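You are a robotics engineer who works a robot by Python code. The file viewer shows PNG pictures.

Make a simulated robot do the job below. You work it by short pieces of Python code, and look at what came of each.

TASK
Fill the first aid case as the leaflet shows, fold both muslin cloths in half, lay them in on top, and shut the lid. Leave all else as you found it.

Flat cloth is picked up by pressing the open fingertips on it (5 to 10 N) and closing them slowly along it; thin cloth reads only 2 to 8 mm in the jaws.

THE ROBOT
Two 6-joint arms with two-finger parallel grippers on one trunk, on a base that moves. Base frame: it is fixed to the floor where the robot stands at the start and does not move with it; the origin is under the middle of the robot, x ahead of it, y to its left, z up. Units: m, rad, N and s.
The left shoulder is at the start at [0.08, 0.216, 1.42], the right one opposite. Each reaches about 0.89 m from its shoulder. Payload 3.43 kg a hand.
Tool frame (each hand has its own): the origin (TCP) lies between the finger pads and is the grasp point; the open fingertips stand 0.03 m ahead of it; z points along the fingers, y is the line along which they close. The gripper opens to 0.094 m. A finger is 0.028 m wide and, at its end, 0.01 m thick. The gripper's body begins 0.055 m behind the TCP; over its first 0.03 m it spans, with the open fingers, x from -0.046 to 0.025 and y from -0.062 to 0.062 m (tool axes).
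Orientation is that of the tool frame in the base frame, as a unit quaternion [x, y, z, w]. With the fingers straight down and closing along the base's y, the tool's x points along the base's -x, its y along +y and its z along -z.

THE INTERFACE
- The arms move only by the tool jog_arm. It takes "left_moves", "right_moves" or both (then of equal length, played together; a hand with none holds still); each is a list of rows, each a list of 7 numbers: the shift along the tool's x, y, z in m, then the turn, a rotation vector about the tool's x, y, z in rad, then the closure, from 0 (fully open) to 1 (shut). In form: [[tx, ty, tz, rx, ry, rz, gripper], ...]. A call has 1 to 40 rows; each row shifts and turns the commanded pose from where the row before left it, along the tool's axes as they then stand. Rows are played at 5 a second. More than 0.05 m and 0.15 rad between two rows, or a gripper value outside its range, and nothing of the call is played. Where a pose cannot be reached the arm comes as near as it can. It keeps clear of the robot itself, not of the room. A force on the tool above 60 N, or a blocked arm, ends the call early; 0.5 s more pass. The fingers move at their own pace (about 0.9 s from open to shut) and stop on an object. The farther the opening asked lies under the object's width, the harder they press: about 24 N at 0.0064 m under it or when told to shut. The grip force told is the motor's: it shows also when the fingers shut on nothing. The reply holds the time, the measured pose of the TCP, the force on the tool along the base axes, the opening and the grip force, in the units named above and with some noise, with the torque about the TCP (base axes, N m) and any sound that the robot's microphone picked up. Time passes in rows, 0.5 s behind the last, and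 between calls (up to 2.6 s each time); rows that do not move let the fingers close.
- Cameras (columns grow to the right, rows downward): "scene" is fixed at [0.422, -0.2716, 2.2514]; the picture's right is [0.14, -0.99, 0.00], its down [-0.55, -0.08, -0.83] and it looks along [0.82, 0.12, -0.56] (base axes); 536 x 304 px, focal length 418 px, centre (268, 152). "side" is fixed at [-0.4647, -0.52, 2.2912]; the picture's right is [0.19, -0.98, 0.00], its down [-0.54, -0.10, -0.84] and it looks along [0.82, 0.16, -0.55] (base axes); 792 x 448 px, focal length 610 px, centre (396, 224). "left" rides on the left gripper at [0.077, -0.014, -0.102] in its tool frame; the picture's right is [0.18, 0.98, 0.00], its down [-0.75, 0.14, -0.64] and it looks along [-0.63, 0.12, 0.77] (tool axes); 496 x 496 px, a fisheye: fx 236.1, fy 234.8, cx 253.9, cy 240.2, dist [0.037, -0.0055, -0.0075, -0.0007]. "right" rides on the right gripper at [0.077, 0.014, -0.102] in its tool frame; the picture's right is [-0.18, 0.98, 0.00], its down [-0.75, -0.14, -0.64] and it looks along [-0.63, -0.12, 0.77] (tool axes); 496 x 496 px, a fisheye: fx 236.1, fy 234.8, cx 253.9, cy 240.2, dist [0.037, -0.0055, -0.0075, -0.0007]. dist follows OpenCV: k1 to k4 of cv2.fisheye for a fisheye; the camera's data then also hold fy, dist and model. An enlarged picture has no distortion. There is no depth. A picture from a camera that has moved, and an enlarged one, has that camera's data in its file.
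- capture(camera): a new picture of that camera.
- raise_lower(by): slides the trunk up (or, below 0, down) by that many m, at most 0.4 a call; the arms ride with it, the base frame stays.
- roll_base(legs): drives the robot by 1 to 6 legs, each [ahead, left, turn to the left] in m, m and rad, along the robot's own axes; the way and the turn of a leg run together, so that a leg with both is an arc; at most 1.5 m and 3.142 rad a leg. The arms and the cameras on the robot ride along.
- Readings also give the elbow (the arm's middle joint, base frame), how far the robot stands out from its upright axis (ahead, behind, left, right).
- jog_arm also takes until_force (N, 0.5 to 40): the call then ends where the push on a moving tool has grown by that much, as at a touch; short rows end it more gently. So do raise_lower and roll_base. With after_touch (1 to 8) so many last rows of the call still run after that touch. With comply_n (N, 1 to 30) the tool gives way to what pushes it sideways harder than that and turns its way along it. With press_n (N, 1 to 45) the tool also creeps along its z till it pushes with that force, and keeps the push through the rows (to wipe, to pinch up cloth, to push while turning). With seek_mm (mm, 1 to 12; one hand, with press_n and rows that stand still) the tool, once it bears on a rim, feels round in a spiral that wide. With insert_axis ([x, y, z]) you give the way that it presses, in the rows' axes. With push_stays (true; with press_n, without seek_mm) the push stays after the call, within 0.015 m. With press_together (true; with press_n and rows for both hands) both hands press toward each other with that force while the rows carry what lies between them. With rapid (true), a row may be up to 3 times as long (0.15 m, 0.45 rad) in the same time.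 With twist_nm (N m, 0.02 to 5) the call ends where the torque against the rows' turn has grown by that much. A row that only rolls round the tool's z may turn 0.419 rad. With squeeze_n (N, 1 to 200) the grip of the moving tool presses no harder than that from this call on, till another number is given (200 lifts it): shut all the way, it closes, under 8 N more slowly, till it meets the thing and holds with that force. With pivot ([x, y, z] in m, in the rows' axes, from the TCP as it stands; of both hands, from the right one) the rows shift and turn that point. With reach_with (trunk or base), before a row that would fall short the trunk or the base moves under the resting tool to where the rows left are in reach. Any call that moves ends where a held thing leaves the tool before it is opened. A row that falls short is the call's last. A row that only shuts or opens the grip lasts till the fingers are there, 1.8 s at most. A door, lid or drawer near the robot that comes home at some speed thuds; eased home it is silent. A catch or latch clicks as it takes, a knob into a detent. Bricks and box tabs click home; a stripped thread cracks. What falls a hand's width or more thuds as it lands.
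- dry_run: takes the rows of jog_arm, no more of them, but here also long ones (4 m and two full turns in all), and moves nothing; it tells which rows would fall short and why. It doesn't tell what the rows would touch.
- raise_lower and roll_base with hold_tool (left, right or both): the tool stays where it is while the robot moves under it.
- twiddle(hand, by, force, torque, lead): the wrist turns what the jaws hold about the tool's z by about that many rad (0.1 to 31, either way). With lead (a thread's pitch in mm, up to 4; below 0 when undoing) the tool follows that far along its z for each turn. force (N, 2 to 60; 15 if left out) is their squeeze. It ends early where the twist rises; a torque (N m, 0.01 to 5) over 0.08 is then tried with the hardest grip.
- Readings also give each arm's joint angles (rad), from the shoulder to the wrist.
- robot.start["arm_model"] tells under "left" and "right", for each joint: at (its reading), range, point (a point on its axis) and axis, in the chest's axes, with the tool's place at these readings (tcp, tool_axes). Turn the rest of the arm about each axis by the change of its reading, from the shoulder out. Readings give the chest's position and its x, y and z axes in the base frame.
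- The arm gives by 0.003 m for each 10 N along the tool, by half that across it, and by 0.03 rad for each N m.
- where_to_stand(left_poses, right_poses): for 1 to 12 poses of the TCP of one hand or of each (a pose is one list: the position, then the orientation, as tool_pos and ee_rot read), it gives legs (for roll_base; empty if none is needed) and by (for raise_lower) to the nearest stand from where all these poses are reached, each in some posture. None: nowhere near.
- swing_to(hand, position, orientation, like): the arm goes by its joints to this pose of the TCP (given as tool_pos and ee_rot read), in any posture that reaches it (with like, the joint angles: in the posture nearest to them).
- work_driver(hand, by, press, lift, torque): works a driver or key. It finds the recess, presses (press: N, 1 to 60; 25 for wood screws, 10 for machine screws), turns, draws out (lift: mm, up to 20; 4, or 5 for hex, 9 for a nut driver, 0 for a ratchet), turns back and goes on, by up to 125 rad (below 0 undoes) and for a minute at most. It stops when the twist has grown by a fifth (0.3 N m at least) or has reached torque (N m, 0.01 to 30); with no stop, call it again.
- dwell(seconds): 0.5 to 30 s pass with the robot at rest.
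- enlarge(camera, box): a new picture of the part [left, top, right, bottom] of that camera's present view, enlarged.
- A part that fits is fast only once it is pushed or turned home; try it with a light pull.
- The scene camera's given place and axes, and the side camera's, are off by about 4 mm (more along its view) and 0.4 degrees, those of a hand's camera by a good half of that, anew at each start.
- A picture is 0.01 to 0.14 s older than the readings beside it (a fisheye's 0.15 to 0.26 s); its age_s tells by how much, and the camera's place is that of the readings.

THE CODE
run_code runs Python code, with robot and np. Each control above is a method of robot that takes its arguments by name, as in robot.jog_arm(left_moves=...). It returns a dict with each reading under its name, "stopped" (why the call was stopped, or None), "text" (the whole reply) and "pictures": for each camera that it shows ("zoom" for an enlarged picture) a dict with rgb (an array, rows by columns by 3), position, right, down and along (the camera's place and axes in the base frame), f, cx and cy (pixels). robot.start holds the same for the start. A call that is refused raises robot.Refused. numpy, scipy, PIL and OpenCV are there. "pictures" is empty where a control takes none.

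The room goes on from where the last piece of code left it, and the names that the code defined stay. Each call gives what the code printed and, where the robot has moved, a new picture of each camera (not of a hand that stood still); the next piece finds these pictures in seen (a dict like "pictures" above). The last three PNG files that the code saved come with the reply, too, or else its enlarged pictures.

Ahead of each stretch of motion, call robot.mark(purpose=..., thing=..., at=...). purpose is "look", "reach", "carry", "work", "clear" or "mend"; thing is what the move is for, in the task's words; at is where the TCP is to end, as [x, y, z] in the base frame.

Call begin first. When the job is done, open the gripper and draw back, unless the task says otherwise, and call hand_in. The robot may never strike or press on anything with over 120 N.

Request:
begin()

```text
The code runs in /workdir/runs/start0.
t: 0.0
left_tool_pos: [0.5433, 0.3383, 0.9762]
left_ee_rot: [0.0, 1.0, 0.0, -0.001]
left_force: [0.0, 0.0, 0.0]
left_moment: [0.0, 0.0, 0.0]
left_width: 0.0941
left_grasp_force: 0.0
left_joint angles: [0.258, 0.386, 0.0, 1.566, 0.0, -1.953, -0.258]
left_elbow: [0.245, 0.259, 1.098]
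right_tool_pos: [0.5979, -0.2779, 1.015]
right_ee_rot: [0.0, 1.0, 0.0, 0.001]
right_force: [0.0, 0.0, 0.0]
right_moment: [0.0, 0.0, 0.0]
right_width: 0.0941
right_grasp_force: 0.1
right_joint angles: [0.12, 0.531, 0.0, 1.454, 0.0, -1.984, -0.119]
right_elbow: [0.294, -0.241, 1.126]
trunk travel left (down, up): [-0.751, 0.089]
robot x, y, heading: [0.0009, -0.0035, -0.002]
stands out: [0.64, 0.33, 0.4, 0.34]
chest position: [0.0004, 0.0, 1.4196]
chest axes: [[1.0, 0.0, -0.0003], [0.0, 1.0, 0.0], [0.0003, 0.0, 1.0]]
at 0 s; pictures: scene, right, left, side
```

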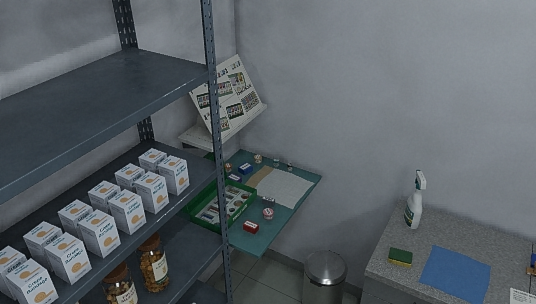

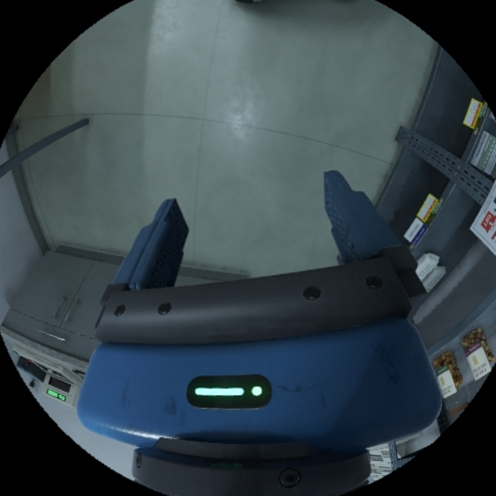

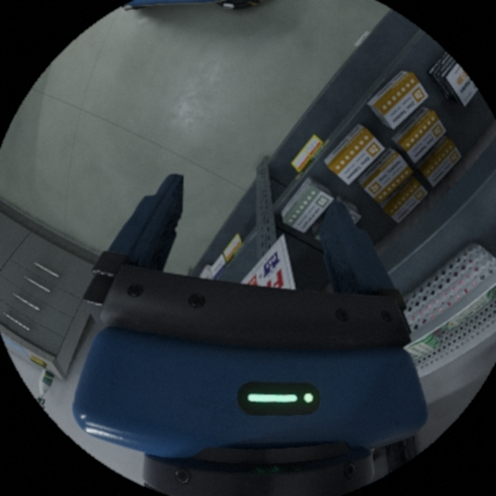

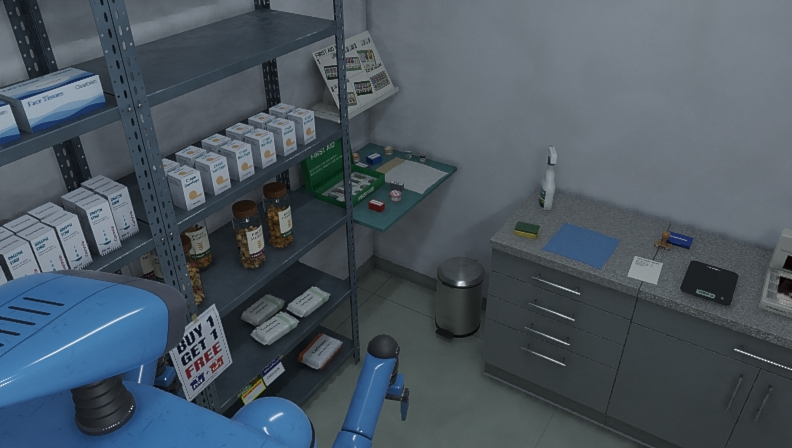

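```python
import numpy as np, json
from PIL import Image
print(robot.start.keys())
print(robot.start['arm_model'])
print(robot.start['text'])
def save(p,name):
    Image.fromarray(p['rgb']).save(name)
r=robot.enlarge(camera='scene',box=[170,130,340,270]); z=r['pictures']['zoom']; print({k:v for k,v in z.items() if k!='rgb'}, z['rgb'].shape); save(z,'a.png')
r=robot.enlarge(camera='scene',box=[180,45,290,155]); z=r['pictures']['zoom']; save(z,'b.png')
r=robot.enlarge(camera='side',box=[295,125,465,245]); z=r['pictures']['zoom']; save(z,'c.png')
```

```text
dict_keys(['stopped', 'text', 't', 'left_tool_pos', 'left_ee_rot', 'left_force', 'left_moment', 'left_width', 'left_grasp_force', 'left_joint angles', 'left_elbow', 'right_tool_pos', 'right_ee_rot', 'right_force', 'right_moment', 'right_width', 'right_grasp_force', 'right_joint angles', 'right_elbow', 'trunk travel left (down, up)', 'robot x, y, heading', 'stands out', 'chest position', 'chest axes', 'pictures', 'arm_model'])
{'left': {'at': [0.25866, 0.38572, 0.0, 1.56556, -0.0007, -1.9525, -0.25866], 'range': [[-1.8675, 1.8675], [-1.15192, 2.16421], [0.0, 0.0], [0.03491, 2.56563], [-2.86234, 2.86234], [-2.00713, 2.00713], [-3.00197, 3.00197]], 'point': [[0.0796, 0.2156, 0.1021], [0.0796, 0.2156, 0.0002], [0.1192, 0.2261, -0.1005], [0.2447, 0.2593, -0.3216], [0.3492, 0.2869, -0.3182], [0.543, 0.3382, -0.2379], [0.5429, 0.3382, -0.3079]], 'axis': [[-0.0003, 0.0, 1.0], [0.2557, -0.9667, 0.0001], [0.0, 0.0, 0.0], [0.2557, -0.9667, 0.0001], [-0.8975, -0.2374, -0.3717], [0.256, -0.9667, -0.0006], [0.0011, -0.0004, 1.0]], 'slides': [False, False, False, False, False, False, False], 'tcp': [0.5428, 0.3383, -0.4429], 'tool_axes': [[-1.0, -0.0002, 0.0011], [-0.0002, 1.0, 0.0004], [-0.0011, 0.0004, -1.0]]}, 'right': {'at': [0.11973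, 0.53145, 0.0, 1.45456, 0.00017, -1.98461, -0.11921], 'range': [[-1.8675, 1.8675], [-1.15192, 2.16421], [0.0, 0.0], [0.03491, 2.56563], [-2.86234, 2.86234], [-2.00713, 2.00713], [-3.00197, 3.00197]], 'point': [[0.0796, -0.2156, 0.1021], [0.0796, -0.2156, 0.0002], [0.1343, -0.2222, -0.0935], [0.2937, -0.2414, -0.2934], [0.4009, -0.2543, -0.2863], [0.597, -0.2779, -0.1991], [0.5971, -0.2779, -0.2691]], 'axis': [[0.0003, 0.0, -1.0], [-0.1195, -0.9928, 0.0], [0.0, 0.0, 0.0], [-0.1195, -0.9928, 0.0], [0.9084, -0.1093, 0.4036], [-0.1194, -0.9928, -0.0002], [0.0016, 0.0, -1.0]], 'slides': [False, False, False, False, False, False, False], 'tcp': [0.5973, -0.2779, -0.4041], 'tool_axes': [[-1.0, 0.0005, -0.0016], [0.0005, 1.0, 0.0], [0.0016, 0.0, -1.0]]}}
t: 0.0
left_tool_pos: [0.5433, 0.3383, 0.9762]
left_ee_rot: [0.0, 1.0, 0.0, -0.001]
left_force: [0.0, 0.0, 0.0]
left_moment: [0.0, 0.0, 0.0]
left_width: 0.0941
left_grasp_force: 0.0
left_joint angles: [0.258, 0.386, 0.0, 1.566, 0.0, -1.953, -0.258]
left_elbow: [0.245, 0.259, 1.098]
right_tool_pos: [0.5979, -0.2779, 1.015]
right_ee_rot: [0.0, 1.0, 0.0, 0.001]
right_force: [0.0, 0.0, 0.0]
right_moment: [0.0, 0.0, 0.0]
right_width: 0.0941
right_grasp_force: 0.1
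right_joint angles: [0.12, 0.531, 0.0, 1.454, 0.0, -1.984, -0.119]
right_elbow: [0.294, -0.241, 1.126]
trunk travel left (down, up): [-0.751, 0.089]
robot x, y, heading: [0.0009, -0.0035, -0.002]
stands out: [0.64, 0.33, 0.4, 0.34]
chest position: [0.0004, 0.0, 1.4196]
chest axes: [[1.0, 0.0, -0.0003], [0.0, 1.0, 0.0], [0.0003, 0.0, 1.0]]
{'position': array([ 0.422 , -0.2716,  2.2514]), 'right': array([ 0.1417, -0.9899,  0.    ]), 'down': array([-0.5505, -0.0788, -0.8311]), 'along': array([ 0.8227,  0.1178, -0.5562]), 'f': 906.8, 'cx': 296.2, 'cy': 47.8, 'age_s': 0.039} (304, 536, 3)
at 0 s; pictures: a.png, b.png, c.png
```

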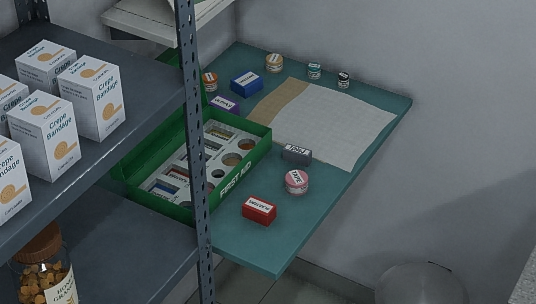

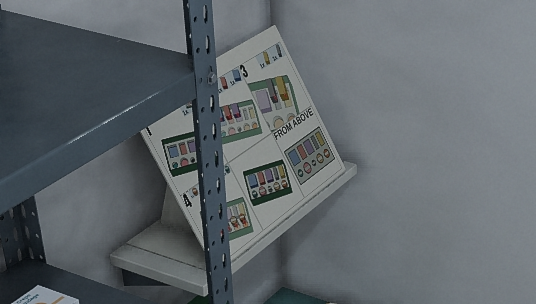

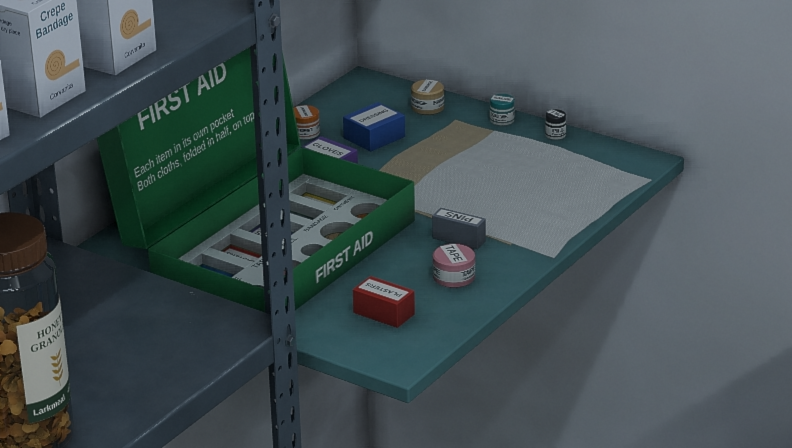

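```python
def zoom(cam,box,name=None,up=1):
    r=robot.enlarge(camera=cam,box=box); z=r['pictures']['zoom']
    if name:
        im=Image.fromarray(z['rgb'])
        if up!=1: im=im.resize((int(im.width*up),int(im.height*up)),Image.LANCZOS)
        im.save(name)
    return z
z1=zoom('side',[305,25,405,125],'a.png',1.5)
z2=zoom('scene',[195,55,275,140],'b.png',2)
z3=zoom('scene',[185,165,275,235],'c.png',2)
for z in (z1,z2,z3): print({k:v for k,v in z.items() if k!='rgb'})
```

```text
{'position': array([-0.4647, -0.52  ,  2.2912]), 'right': array([ 0.1899, -0.9818,  0.    ]), 'down': array([-0.5371, -0.1039, -0.8371]), 'along': array([ 0.8218,  0.159 , -0.5471]), 'f': 2734.5, 'cx': 579.7, 'cy': 891.5, 'age_s': 0.026}
{'position': array([ 0.422 , -0.2716,  2.2514]), 'right': array([ 0.1417, -0.9899,  0.    ]), 'down': array([-0.5505, -0.0788, -0.8311]), 'along': array([ 0.8227,  0.1178, -0.5562]), 'f': 1493.6, 'cx': 386.0, 'cy': 346.9, 'age_s': 0.039}
{'position': array([ 0.422 , -0.2716,  2.2514]), 'right': array([ 0.1417, -0.9899,  0.    ]), 'down': array([-0.5505, -0.0788, -0.8311]), 'along': array([ 0.8227,  0.1178, -0.5562]), 'f': 1813.6, 'cx': 433.0, 'cy': -56.5, 'age_s': 0.039}
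at 0 s; pictures: a.png, b.png, c.png
```

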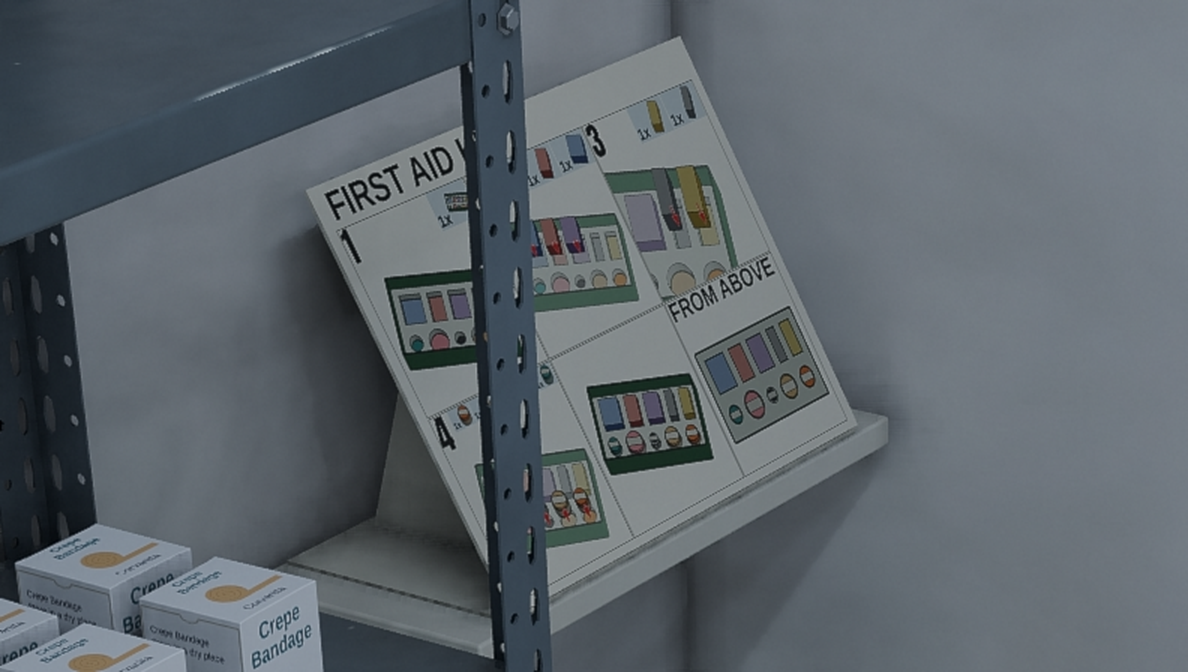

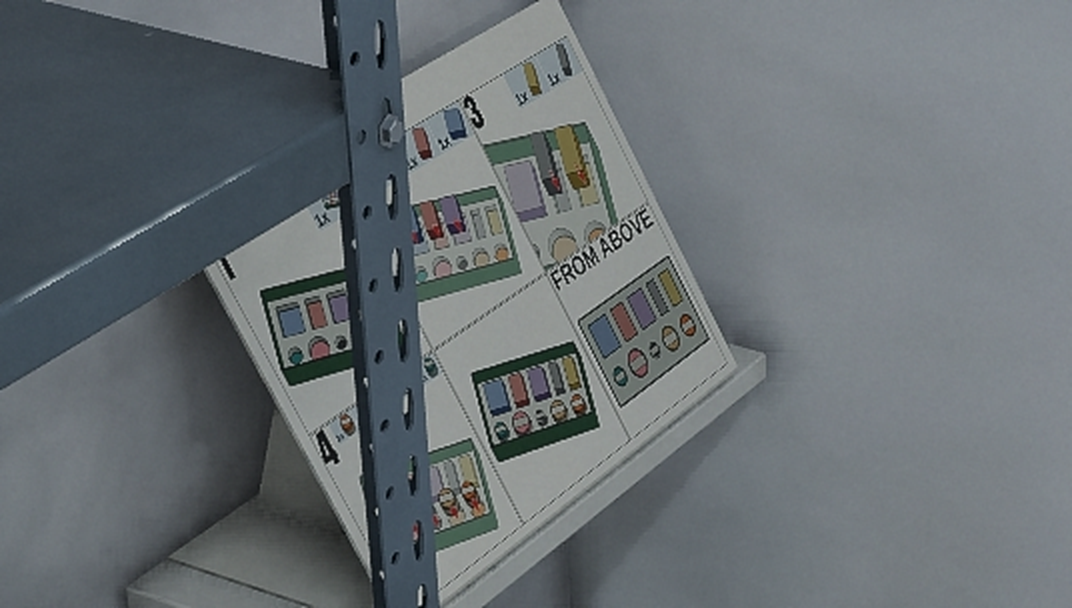

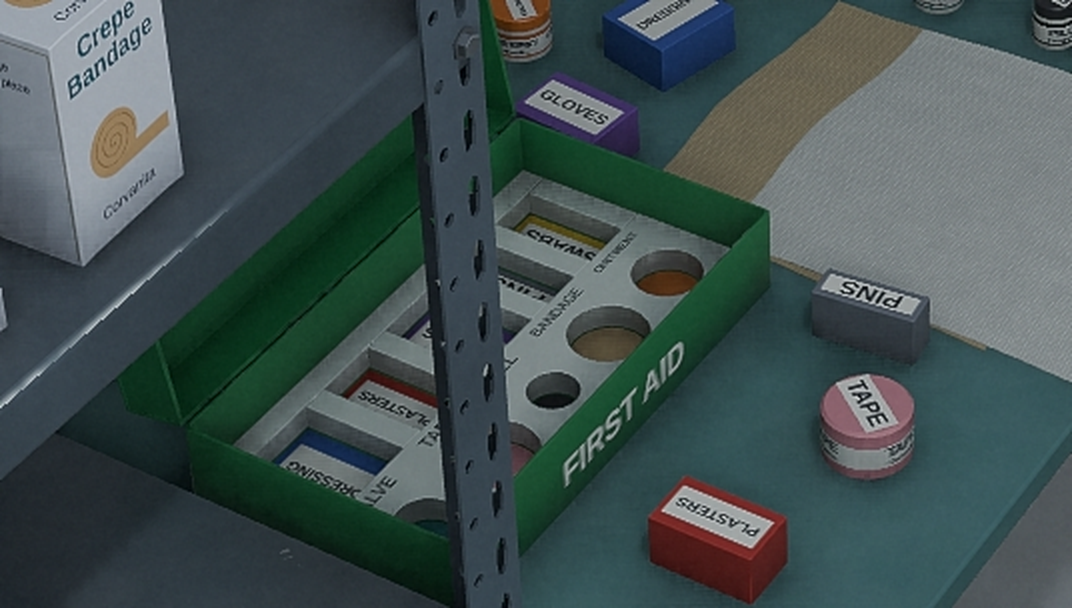

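```python
import cv2
def ray(p,u,v):
    if 'dist' in p and p.get('model','')!='' :
        K=np.array([[p['f'],0,p['cx']],[0,p.get('fy',p['f']),p['cy']],[0,0,1]])
        xy=cv2.fisheye.undistortPoints(np.array([[[u,v]]],float),K,np.array(p['dist'],float))[0,0]
    else:
        xy=[(u-p['cx'])/p['f'],(v-p['cy'])/p['f']]
    d=np.array(p['right'])*xy[0]+np.array(p['down'])*xy[1]+np.array(p['along'])
    return np.array(p['position'],float),d/np.linalg.norm(d)
def tri(*obs):
    A=np.zeros((3,3));b=np.zeros(3);rs=[]
    for p,u,v in obs:
        o,d=ray(p,u,v);M=np.eye(3)-np.outer(d,d);A+=M;b+=M@o;rs.append((o,M))
    x=np.linalg.solve(A,b)
    return x,[float(np.linalg.norm(M@(x-o))) for o,M in rs]
def onz(p,u,v,z):
    o,d=ray(p,u,v);return o+d*(z-o[2])/d[2]
def proj(p,X):
    X=np.atleast_2d(X)-np.array(p['position'])
    c=np.stack([X@np.array(p['right']),X@np.array(p['down']),X@np.array(p['along'])],1)
    if 'dist' in p:
        K=np.array([[p['f'],0,p['cx']],[0,p.get('fy',p['f']),p['cy']],[0,0,1]])
        return cv2.fisheye.projectPoints(c[None],np.zeros(3),np.zeros(3),K,np.array(p['dist'],float))[0][0]
    return np.stack([p['f']*c[:,0]/c[:,2]+p['cx'],p['f']*c[:,1]/c[:,2]+p['cy']],1)
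np.set_printoptions(precision=4,suppress=True)
print({k:v for k,v in robot.start['pictures']['left'].items() if k!='rgb'})
A=zoom('scene',[170,130,340,270]); C=zoom('side',[295,125,465,245])
for n,a,c in [('front near corner',(276,276),(408,392)),('front far corner',(412,99),(685,158)),('back far',(237,41),(359,66)),('plasters',(259,205),(383,291)),('tape',(297,177),(454,253)),('pins',(297,150),(458,215)),('dress',(246,79),(373,114)),('band',(274,58),(427,86)),('salve',(314,66),(502,98)),('pills',(343,76),(556,114)),('case FR top',(272,129),(414,183)),('cloth c',(397,115),(651,180)),('cloth c2',(352,173),(555,257))]:
    print(n,*tri((A,*a),(C,*c)))
```

```text
{'position': array([0.4666, 0.3243, 1.0785]), 'right': array([-0.1853,  0.9827,  0.001 ]), 'down': array([0.7546, 0.1417, 0.6406]), 'along': array([ 0.6294,  0.1195, -0.7678]), 'f': 236.1, 'cx': 253.9, 'cy': 240.2, 'fy': 234.8, 'dist': array([ 0.037 , -0.0055, -0.0075, -0.0007]), 'model': 'fisheye', 'age_s': 0.185}
front near corner [ 1.7059 -0.0442  0.808 ] [0.0011106481762945828, 0.001110648176294642]
front far corner [ 2.3683 -0.3005  0.7999] [0.002889914232955029, 0.0028899142329550996]
back far [2.6068 0.2208 0.7808] [0.00330668930765123, 0.0033066893076513846]
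plasters [1.8807 0.0231 0.8348] [0.002001497037577688, 0.002001497037577867]
tape [ 1.9739 -0.0486  0.8439] [0.0026326637570754374, 0.0026326637570753438]
pins [ 2.0646 -0.036   0.8473] [0.002343540346297789, 0.002343540346297786]
dress [2.3512 0.142  0.8334] [0.0017476951969955896, 0.0017476951969957854]
band [2.4708 0.0872 0.8251] [0.003180071500485163, 0.0031800715004849326]
salve [ 2.4337 -0.0296  0.8351] [0.0030265196312566733, 0.0030265196312567956]
pills [ 2.3979 -0.1129  0.8353] [0.002693620933518817, 0.0026936209335189764]
case FR top [2.1262 0.0347 0.8541] [0.002564346752064311, 0.0025643467520644176]
cloth c [ 2.2859 -0.2635  0.8055] [0.004007927862761869, 0.004007927862762163]
cloth c2 [ 2.0343 -0.1697  0.8174] [0.003884276354878497, 0.003884276354878538]
at 0 s; pictures: 008_zoom.png, 009_zoom.png
```

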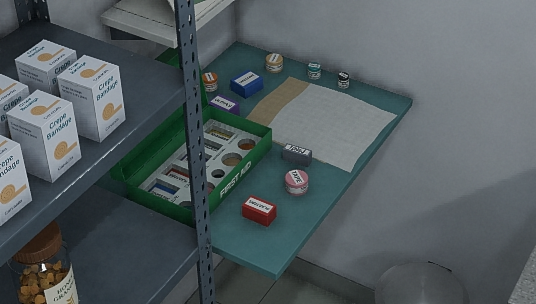

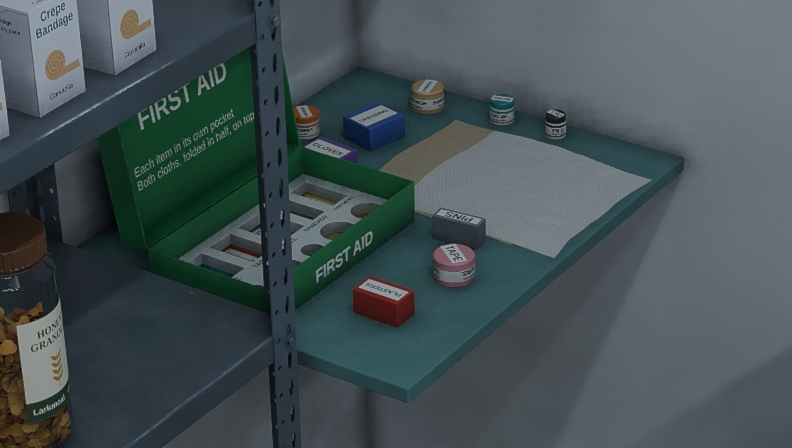

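```python
S=robot.start['pictures']['side']; SC=robot.start['pictures']['scene']
for n,uv,z in [('rack post foot',(357,363),0),('bin base front',(455,338),0),('bin top c',(460,270),0.4),('cab corner foot',(484,374),0),('cab foot2',(607,438),0),('room corner',(374,268),0),('cab top corner',(491,239),0.9),('cab top back',(531,187),0.9),('wall base',(433,289),0)]:
    print(n,onz(S,*uv,z))
print(tri((S,460,268),(SC,325,265)))
print(tri((S,491,239),(SC,365,272)))
print(tri((S,552,148),(SC,420,171)))
zoom('side',[330,220,530,400],'a.png',1.3)
zoom('side',[0,150,530,448],'b.png',1.3)
zoom('scene',[200,170,420,304],'c.png',1.5)
```

```text
rack post foot [1.6701 0.0952 0.    ]
bin base front [ 1.9451 -0.3744  0.    ]
bin top c [ 2.0186 -0.3705  0.4   ]
cab corner foot [ 1.7181 -0.5446  0.    ]
cab foot2 [ 1.441 -1.111  0.   ]
room corner [2.4632 0.185  0.    ]
cab top corner [ 1.5894 -0.5111  0.9   ]
cab top back [ 2.0476 -0.6653  0.9   ]
wall base [ 2.3302 -0.2016  0.    ]
(array([ 2.1206, -0.365 ,  0.3362]), [0.0014553511161624795, 0.0014553511161626584])
(array([ 1.64  , -0.5089,  0.8645]), [0.002242895231131546, 0.0022428952311313944])
(array([ 2.042 , -0.7363,  1.1123]), [0.007288442595593258, 0.007288442595592745])
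at 0 s; pictures: a.png, b.png, c.png
```

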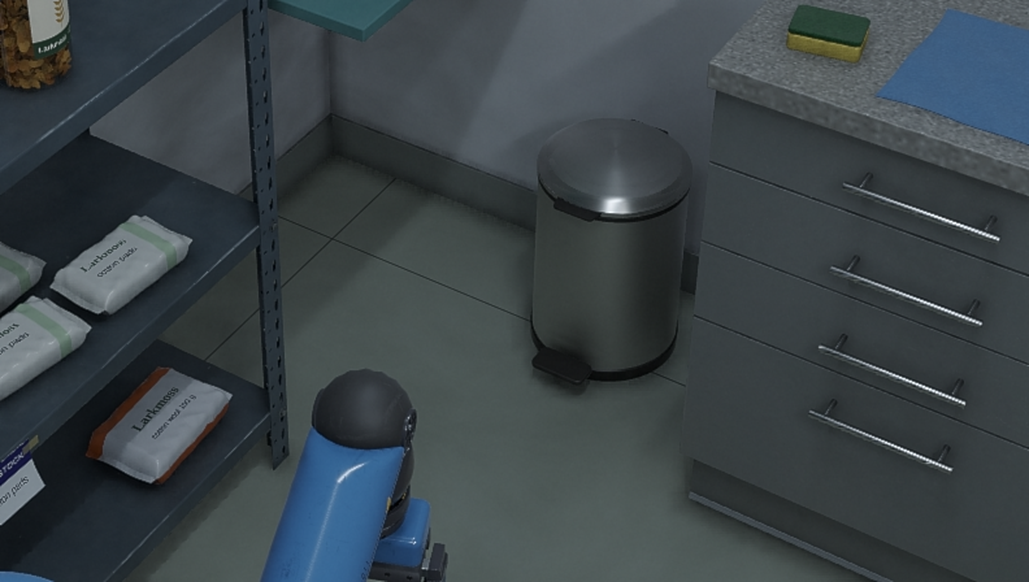

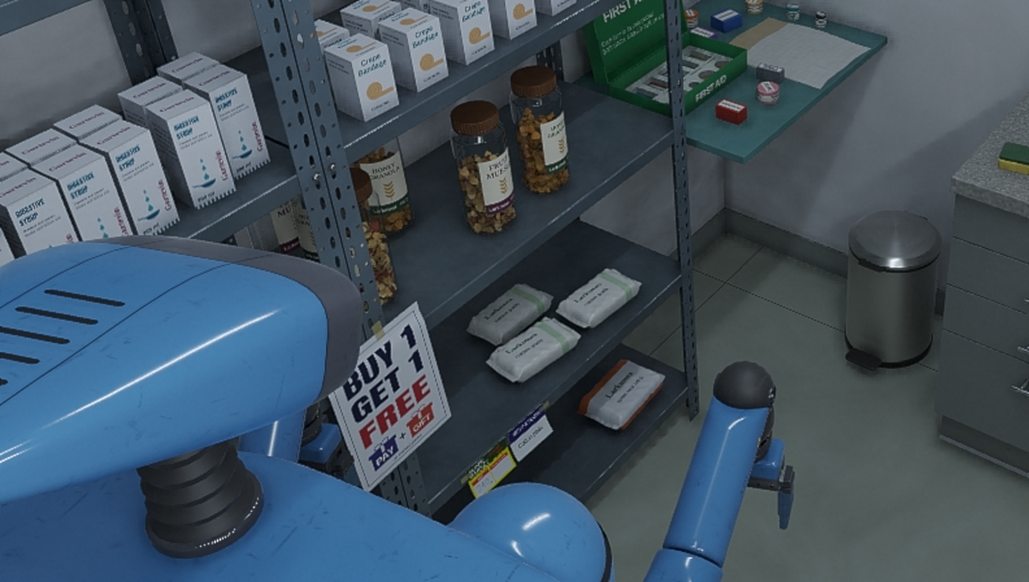

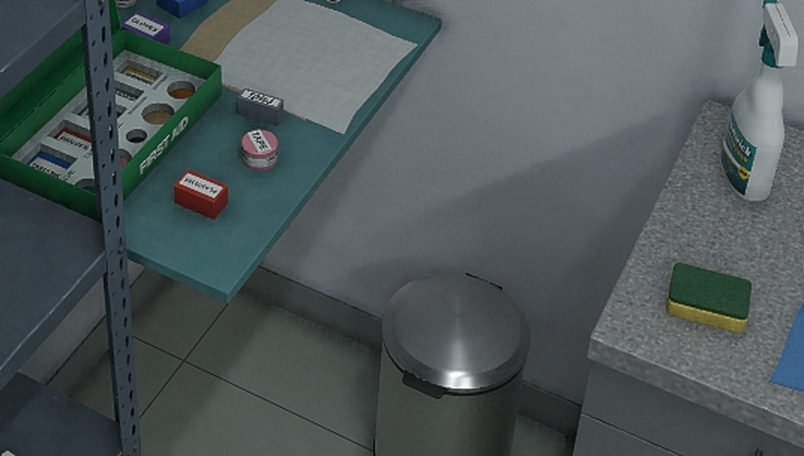

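```python
zoom('right',[150,0,350,120],'a.png',1.5)
zoom('left',[90,0,300,120],'b.png',1.5)
zoom('side',[0,250,440,448],'c.png',1.3)
```

```text
at 0 s; pictures: a.png, b.png, c.png
```

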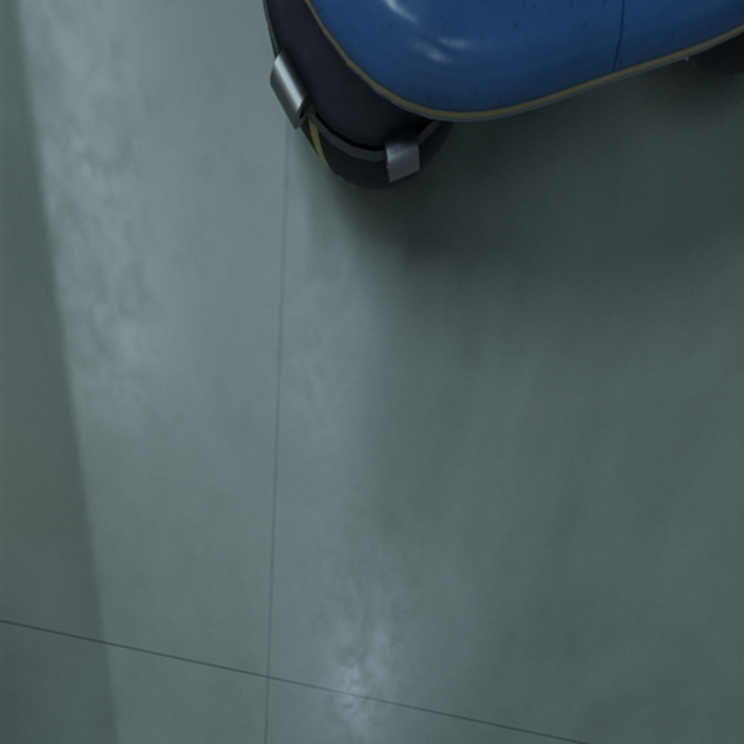

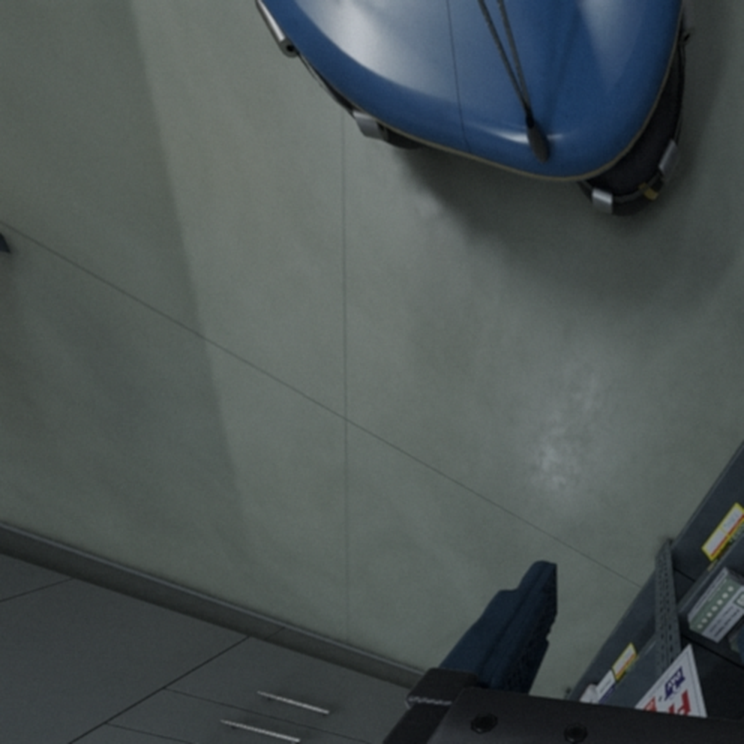

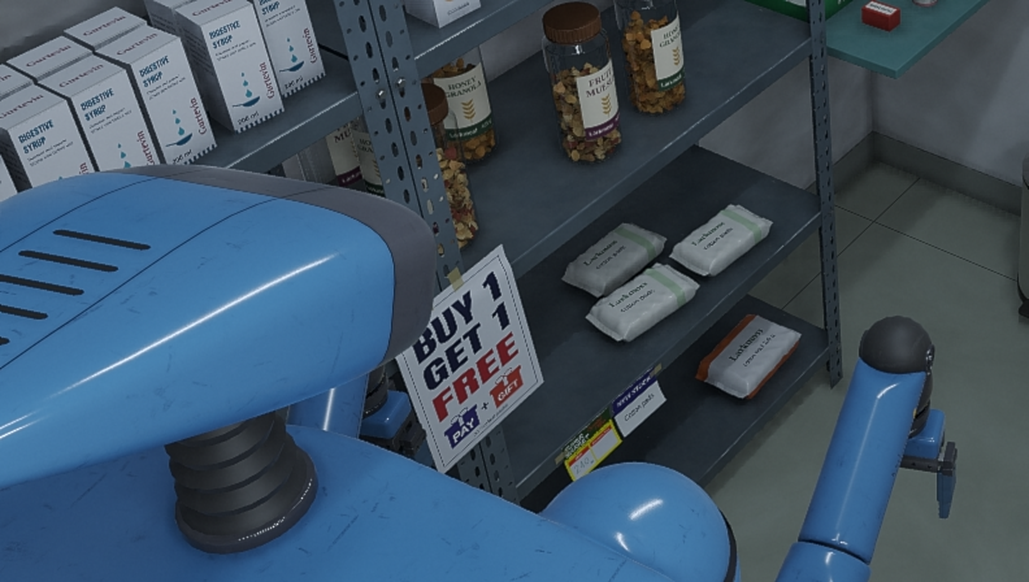

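```python
from PIL import ImageDraw
def ortho(p,z,x0,x1,y0,y1,res,Rm=None,grid=0.1):
    # picture: up = +x, left = +y (in frame Rm)
    xs=np.arange(x1,x0,-res); ys=np.arange(y1,y0,-res)
    X,Y=np.meshgrid(xs,ys,indexing='ij')
    P=np.stack([X.ravel(),Y.ravel(),np.full(X.size,z)],1)
    if Rm is not None: P=P@Rm.T
    uv=proj(p,P).astype(np.float32)
    behind=((P-np.array(p['position']))@np.array(p['along']))<0.01
    uv[behind]=-10
    im=cv2.remap(p['rgb'],uv[:,0].reshape(X.shape),uv[:,1].reshape(X.shape),cv2.INTER_CUBIC)
    im=Image.fromarray(np.clip(im.astype(float)*1.5,0,255).astype(np.uint8)); d=ImageDraw.Draw(im,'RGBA')
    if grid:
        for x in np.arange(np.ceil(x0/grid)*grid,x1,grid):
            r=(x1-x)/res; d.line([(0,r),(im.width,r)],fill=(255,255,0,50)); d.text((2,r),'%.2f'%x,fill=(255,255,0,255))
        for y in np.arange(np.ceil(y0/grid)*grid,y1,grid):
            c=(y1-y)/res; d.line([(c,0),(c,im.height)],fill=(255,255,0,50)); d.text((c,2),'%.2f'%y,fill=(255,255,0,255))
    return im
L0=robot.start['pictures']['left'];R0=robot.start['pictures']['right']
ortho(L0,0,0,2.6,-1.3,1.0,0.003,grid=0.2).save('a.png')
ortho(R0,0,0,2.6,-1.3,1.0,0.003,grid=0.2).save('b.png')
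ortho(S,0,0,2.6,-1.3,1.0,0.003,grid=0.2).save('c.png')
```

```text
at 0 s; pictures: a.png, b.png, c.png
```

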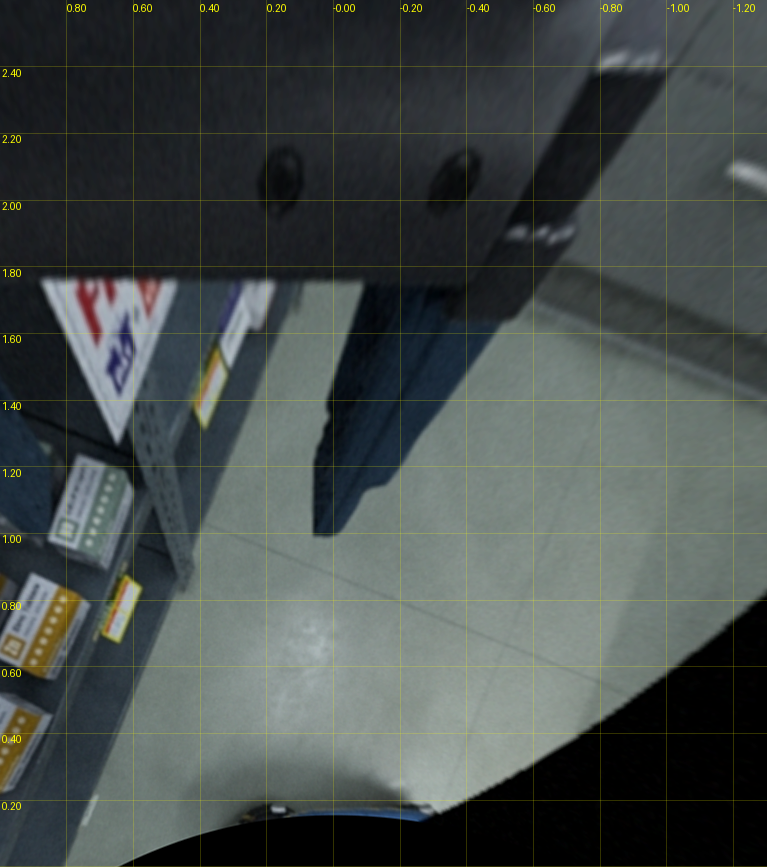

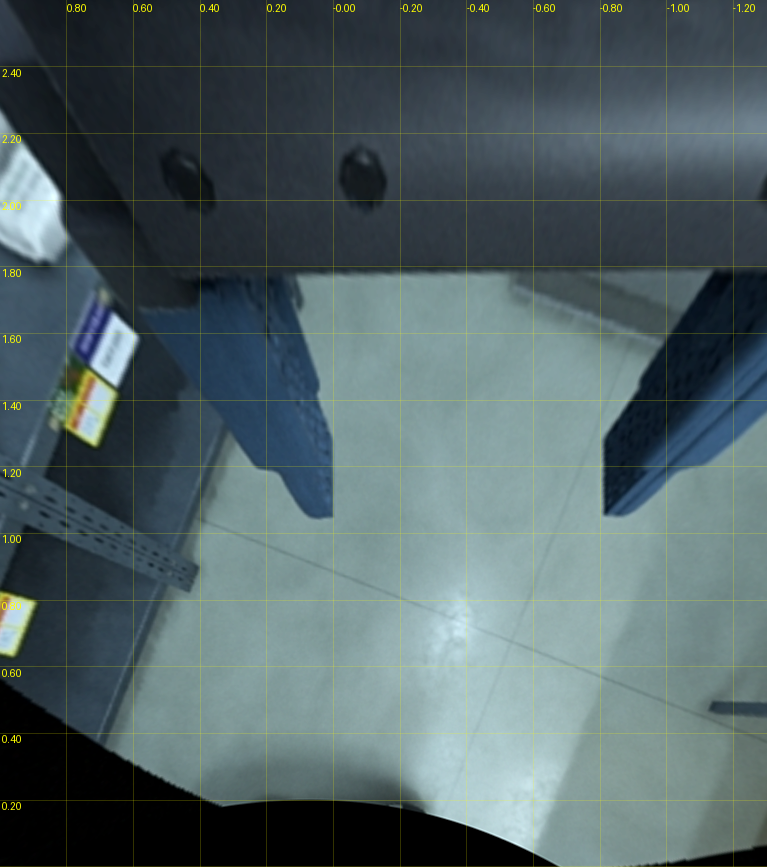

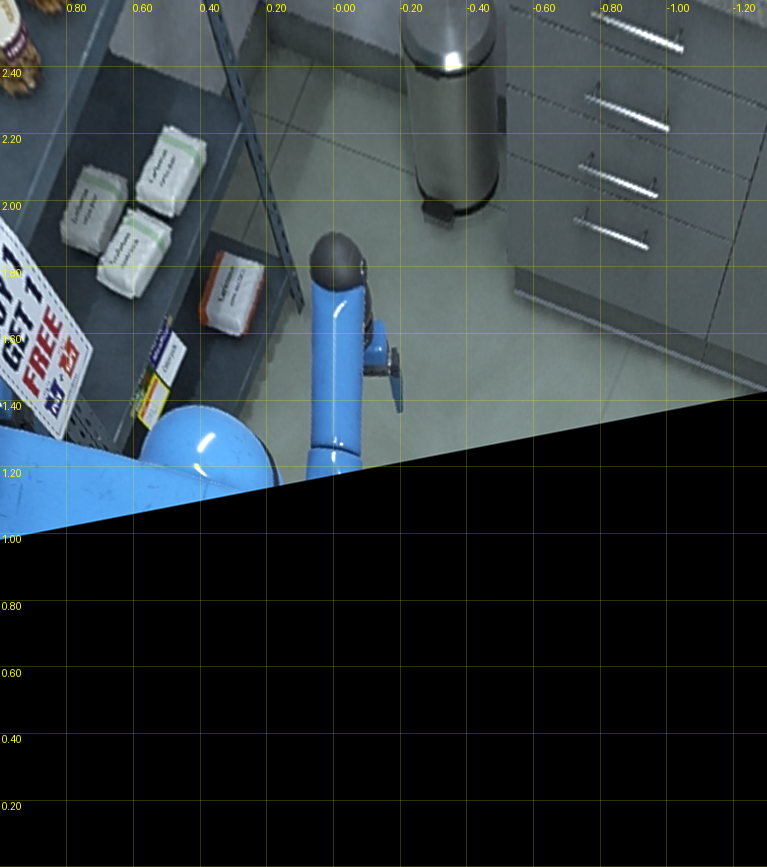

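```python
TH=np.radians(-21.6)
RM=np.array([[np.cos(TH),-np.sin(TH),0],[np.sin(TH),np.cos(TH),0],[0,0,1]])
def toR(p): return np.asarray(p)@RM
def toB(p): return np.asarray(p)@RM.T
ortho(C,0.845,1.45,2.35,0.45,1.2,0.001,RM).save('a.png')
ortho(A,0.845,1.45,2.35,0.45,1.2,0.001,RM).save('b.png')
zr=zoom('right',[150,0,350,120]); zl=zoom('left',[90,0,300,120])
for z,pts in ((zr,[(370,188),(295,125),(450,120),(744,35)]),(zl,[(620,213),(680,170),(690,35),(575,180),(400,146),(285,52)])):
    for uv in pts:
        print(uv,[onz(z,uv[0]/1.5,uv[1]/1.5,h)[:2] for h in (0.05,0.12,0.25)])
```

```text
(370, 188) [array([ 0.2048, -0.2286]), array([ 0.2255, -0.2309]), array([ 0.264 , -0.2352])]
(295, 125) [array([ 0.1488, -0.3039]), array([ 0.1732, -0.3013]), array([ 0.2186, -0.2964])]
(450, 120) [array([ 0.178 , -0.1302]), array([ 0.2005, -0.139 ]), array([ 0.2423, -0.1553])]
(744, 35) [array([0.186 , 0.1851]), array([0.208 , 0.1556]), array([0.2488, 0.1009])]
(620, 213) [array([0.1991, 0.2109]), array([0.2173, 0.2186]), array([0.2511, 0.2329])]
(680, 170) [array([0.1299, 0.317 ]), array([0.1529, 0.3175]), array([0.1954, 0.3184])]
(690, 35) [array([0.0065, 0.3028]), array([0.0378, 0.3042]), array([0.0959, 0.307 ])]
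(575, 180) [array([0.1779, 0.1214]), array([0.1975, 0.1352]), array([0.234 , 0.1609])]
(400, 146) [array([ 0.2017, -0.1968]), array([ 0.2198, -0.1613]), array([ 0.2532, -0.0955])]
(285, 52) [array([ 0.145 , -0.3563]), array([ 0.1669, -0.3099]), array([ 0.2075, -0.2239])]
at 0 s; pictures: a.png, b.png
```

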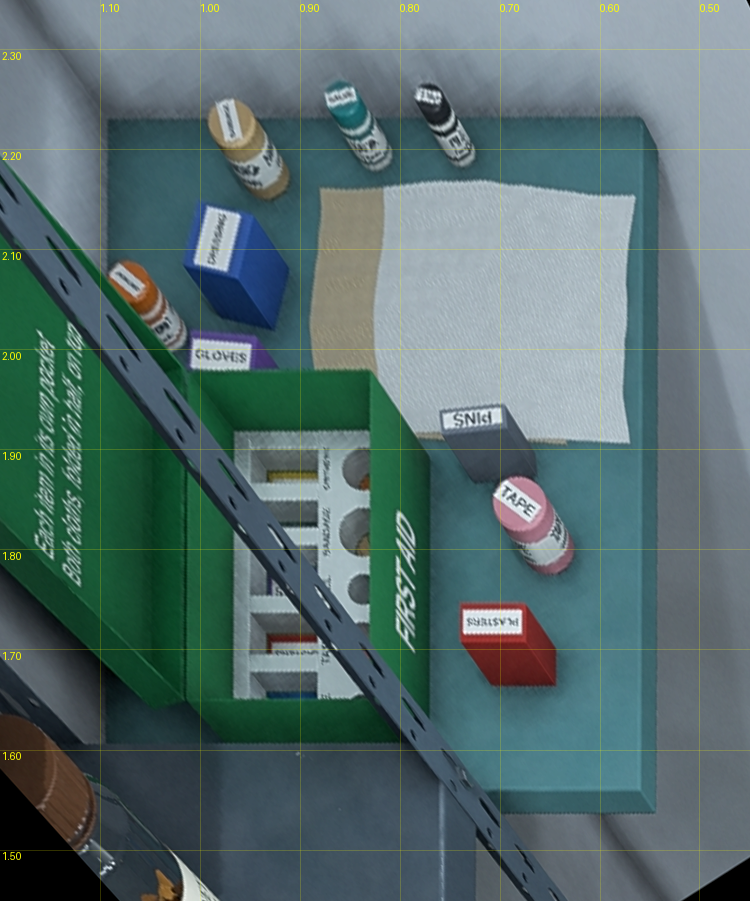

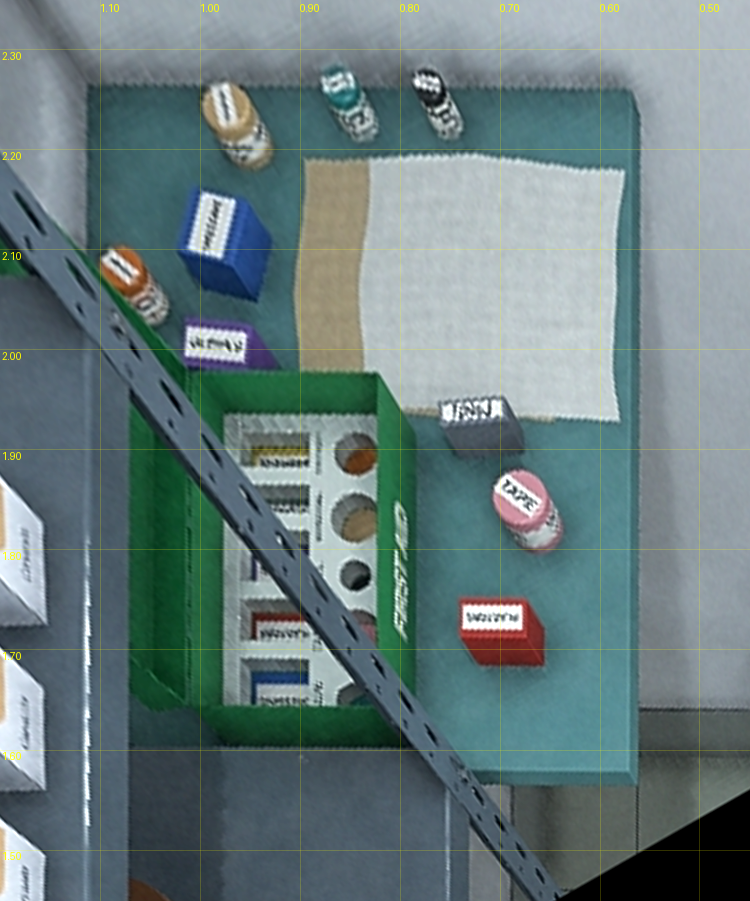

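```python
Z1=zoom('side',[340,240,472,380],'a.png',2)
Z2=zoom('scene',[210,230,380,304],'b.png',2)
Z3=zoom('side',[470,170,620,400],'c.png',2)
```

```text
at 0 s; pictures: a.png, b.png, c.png
```

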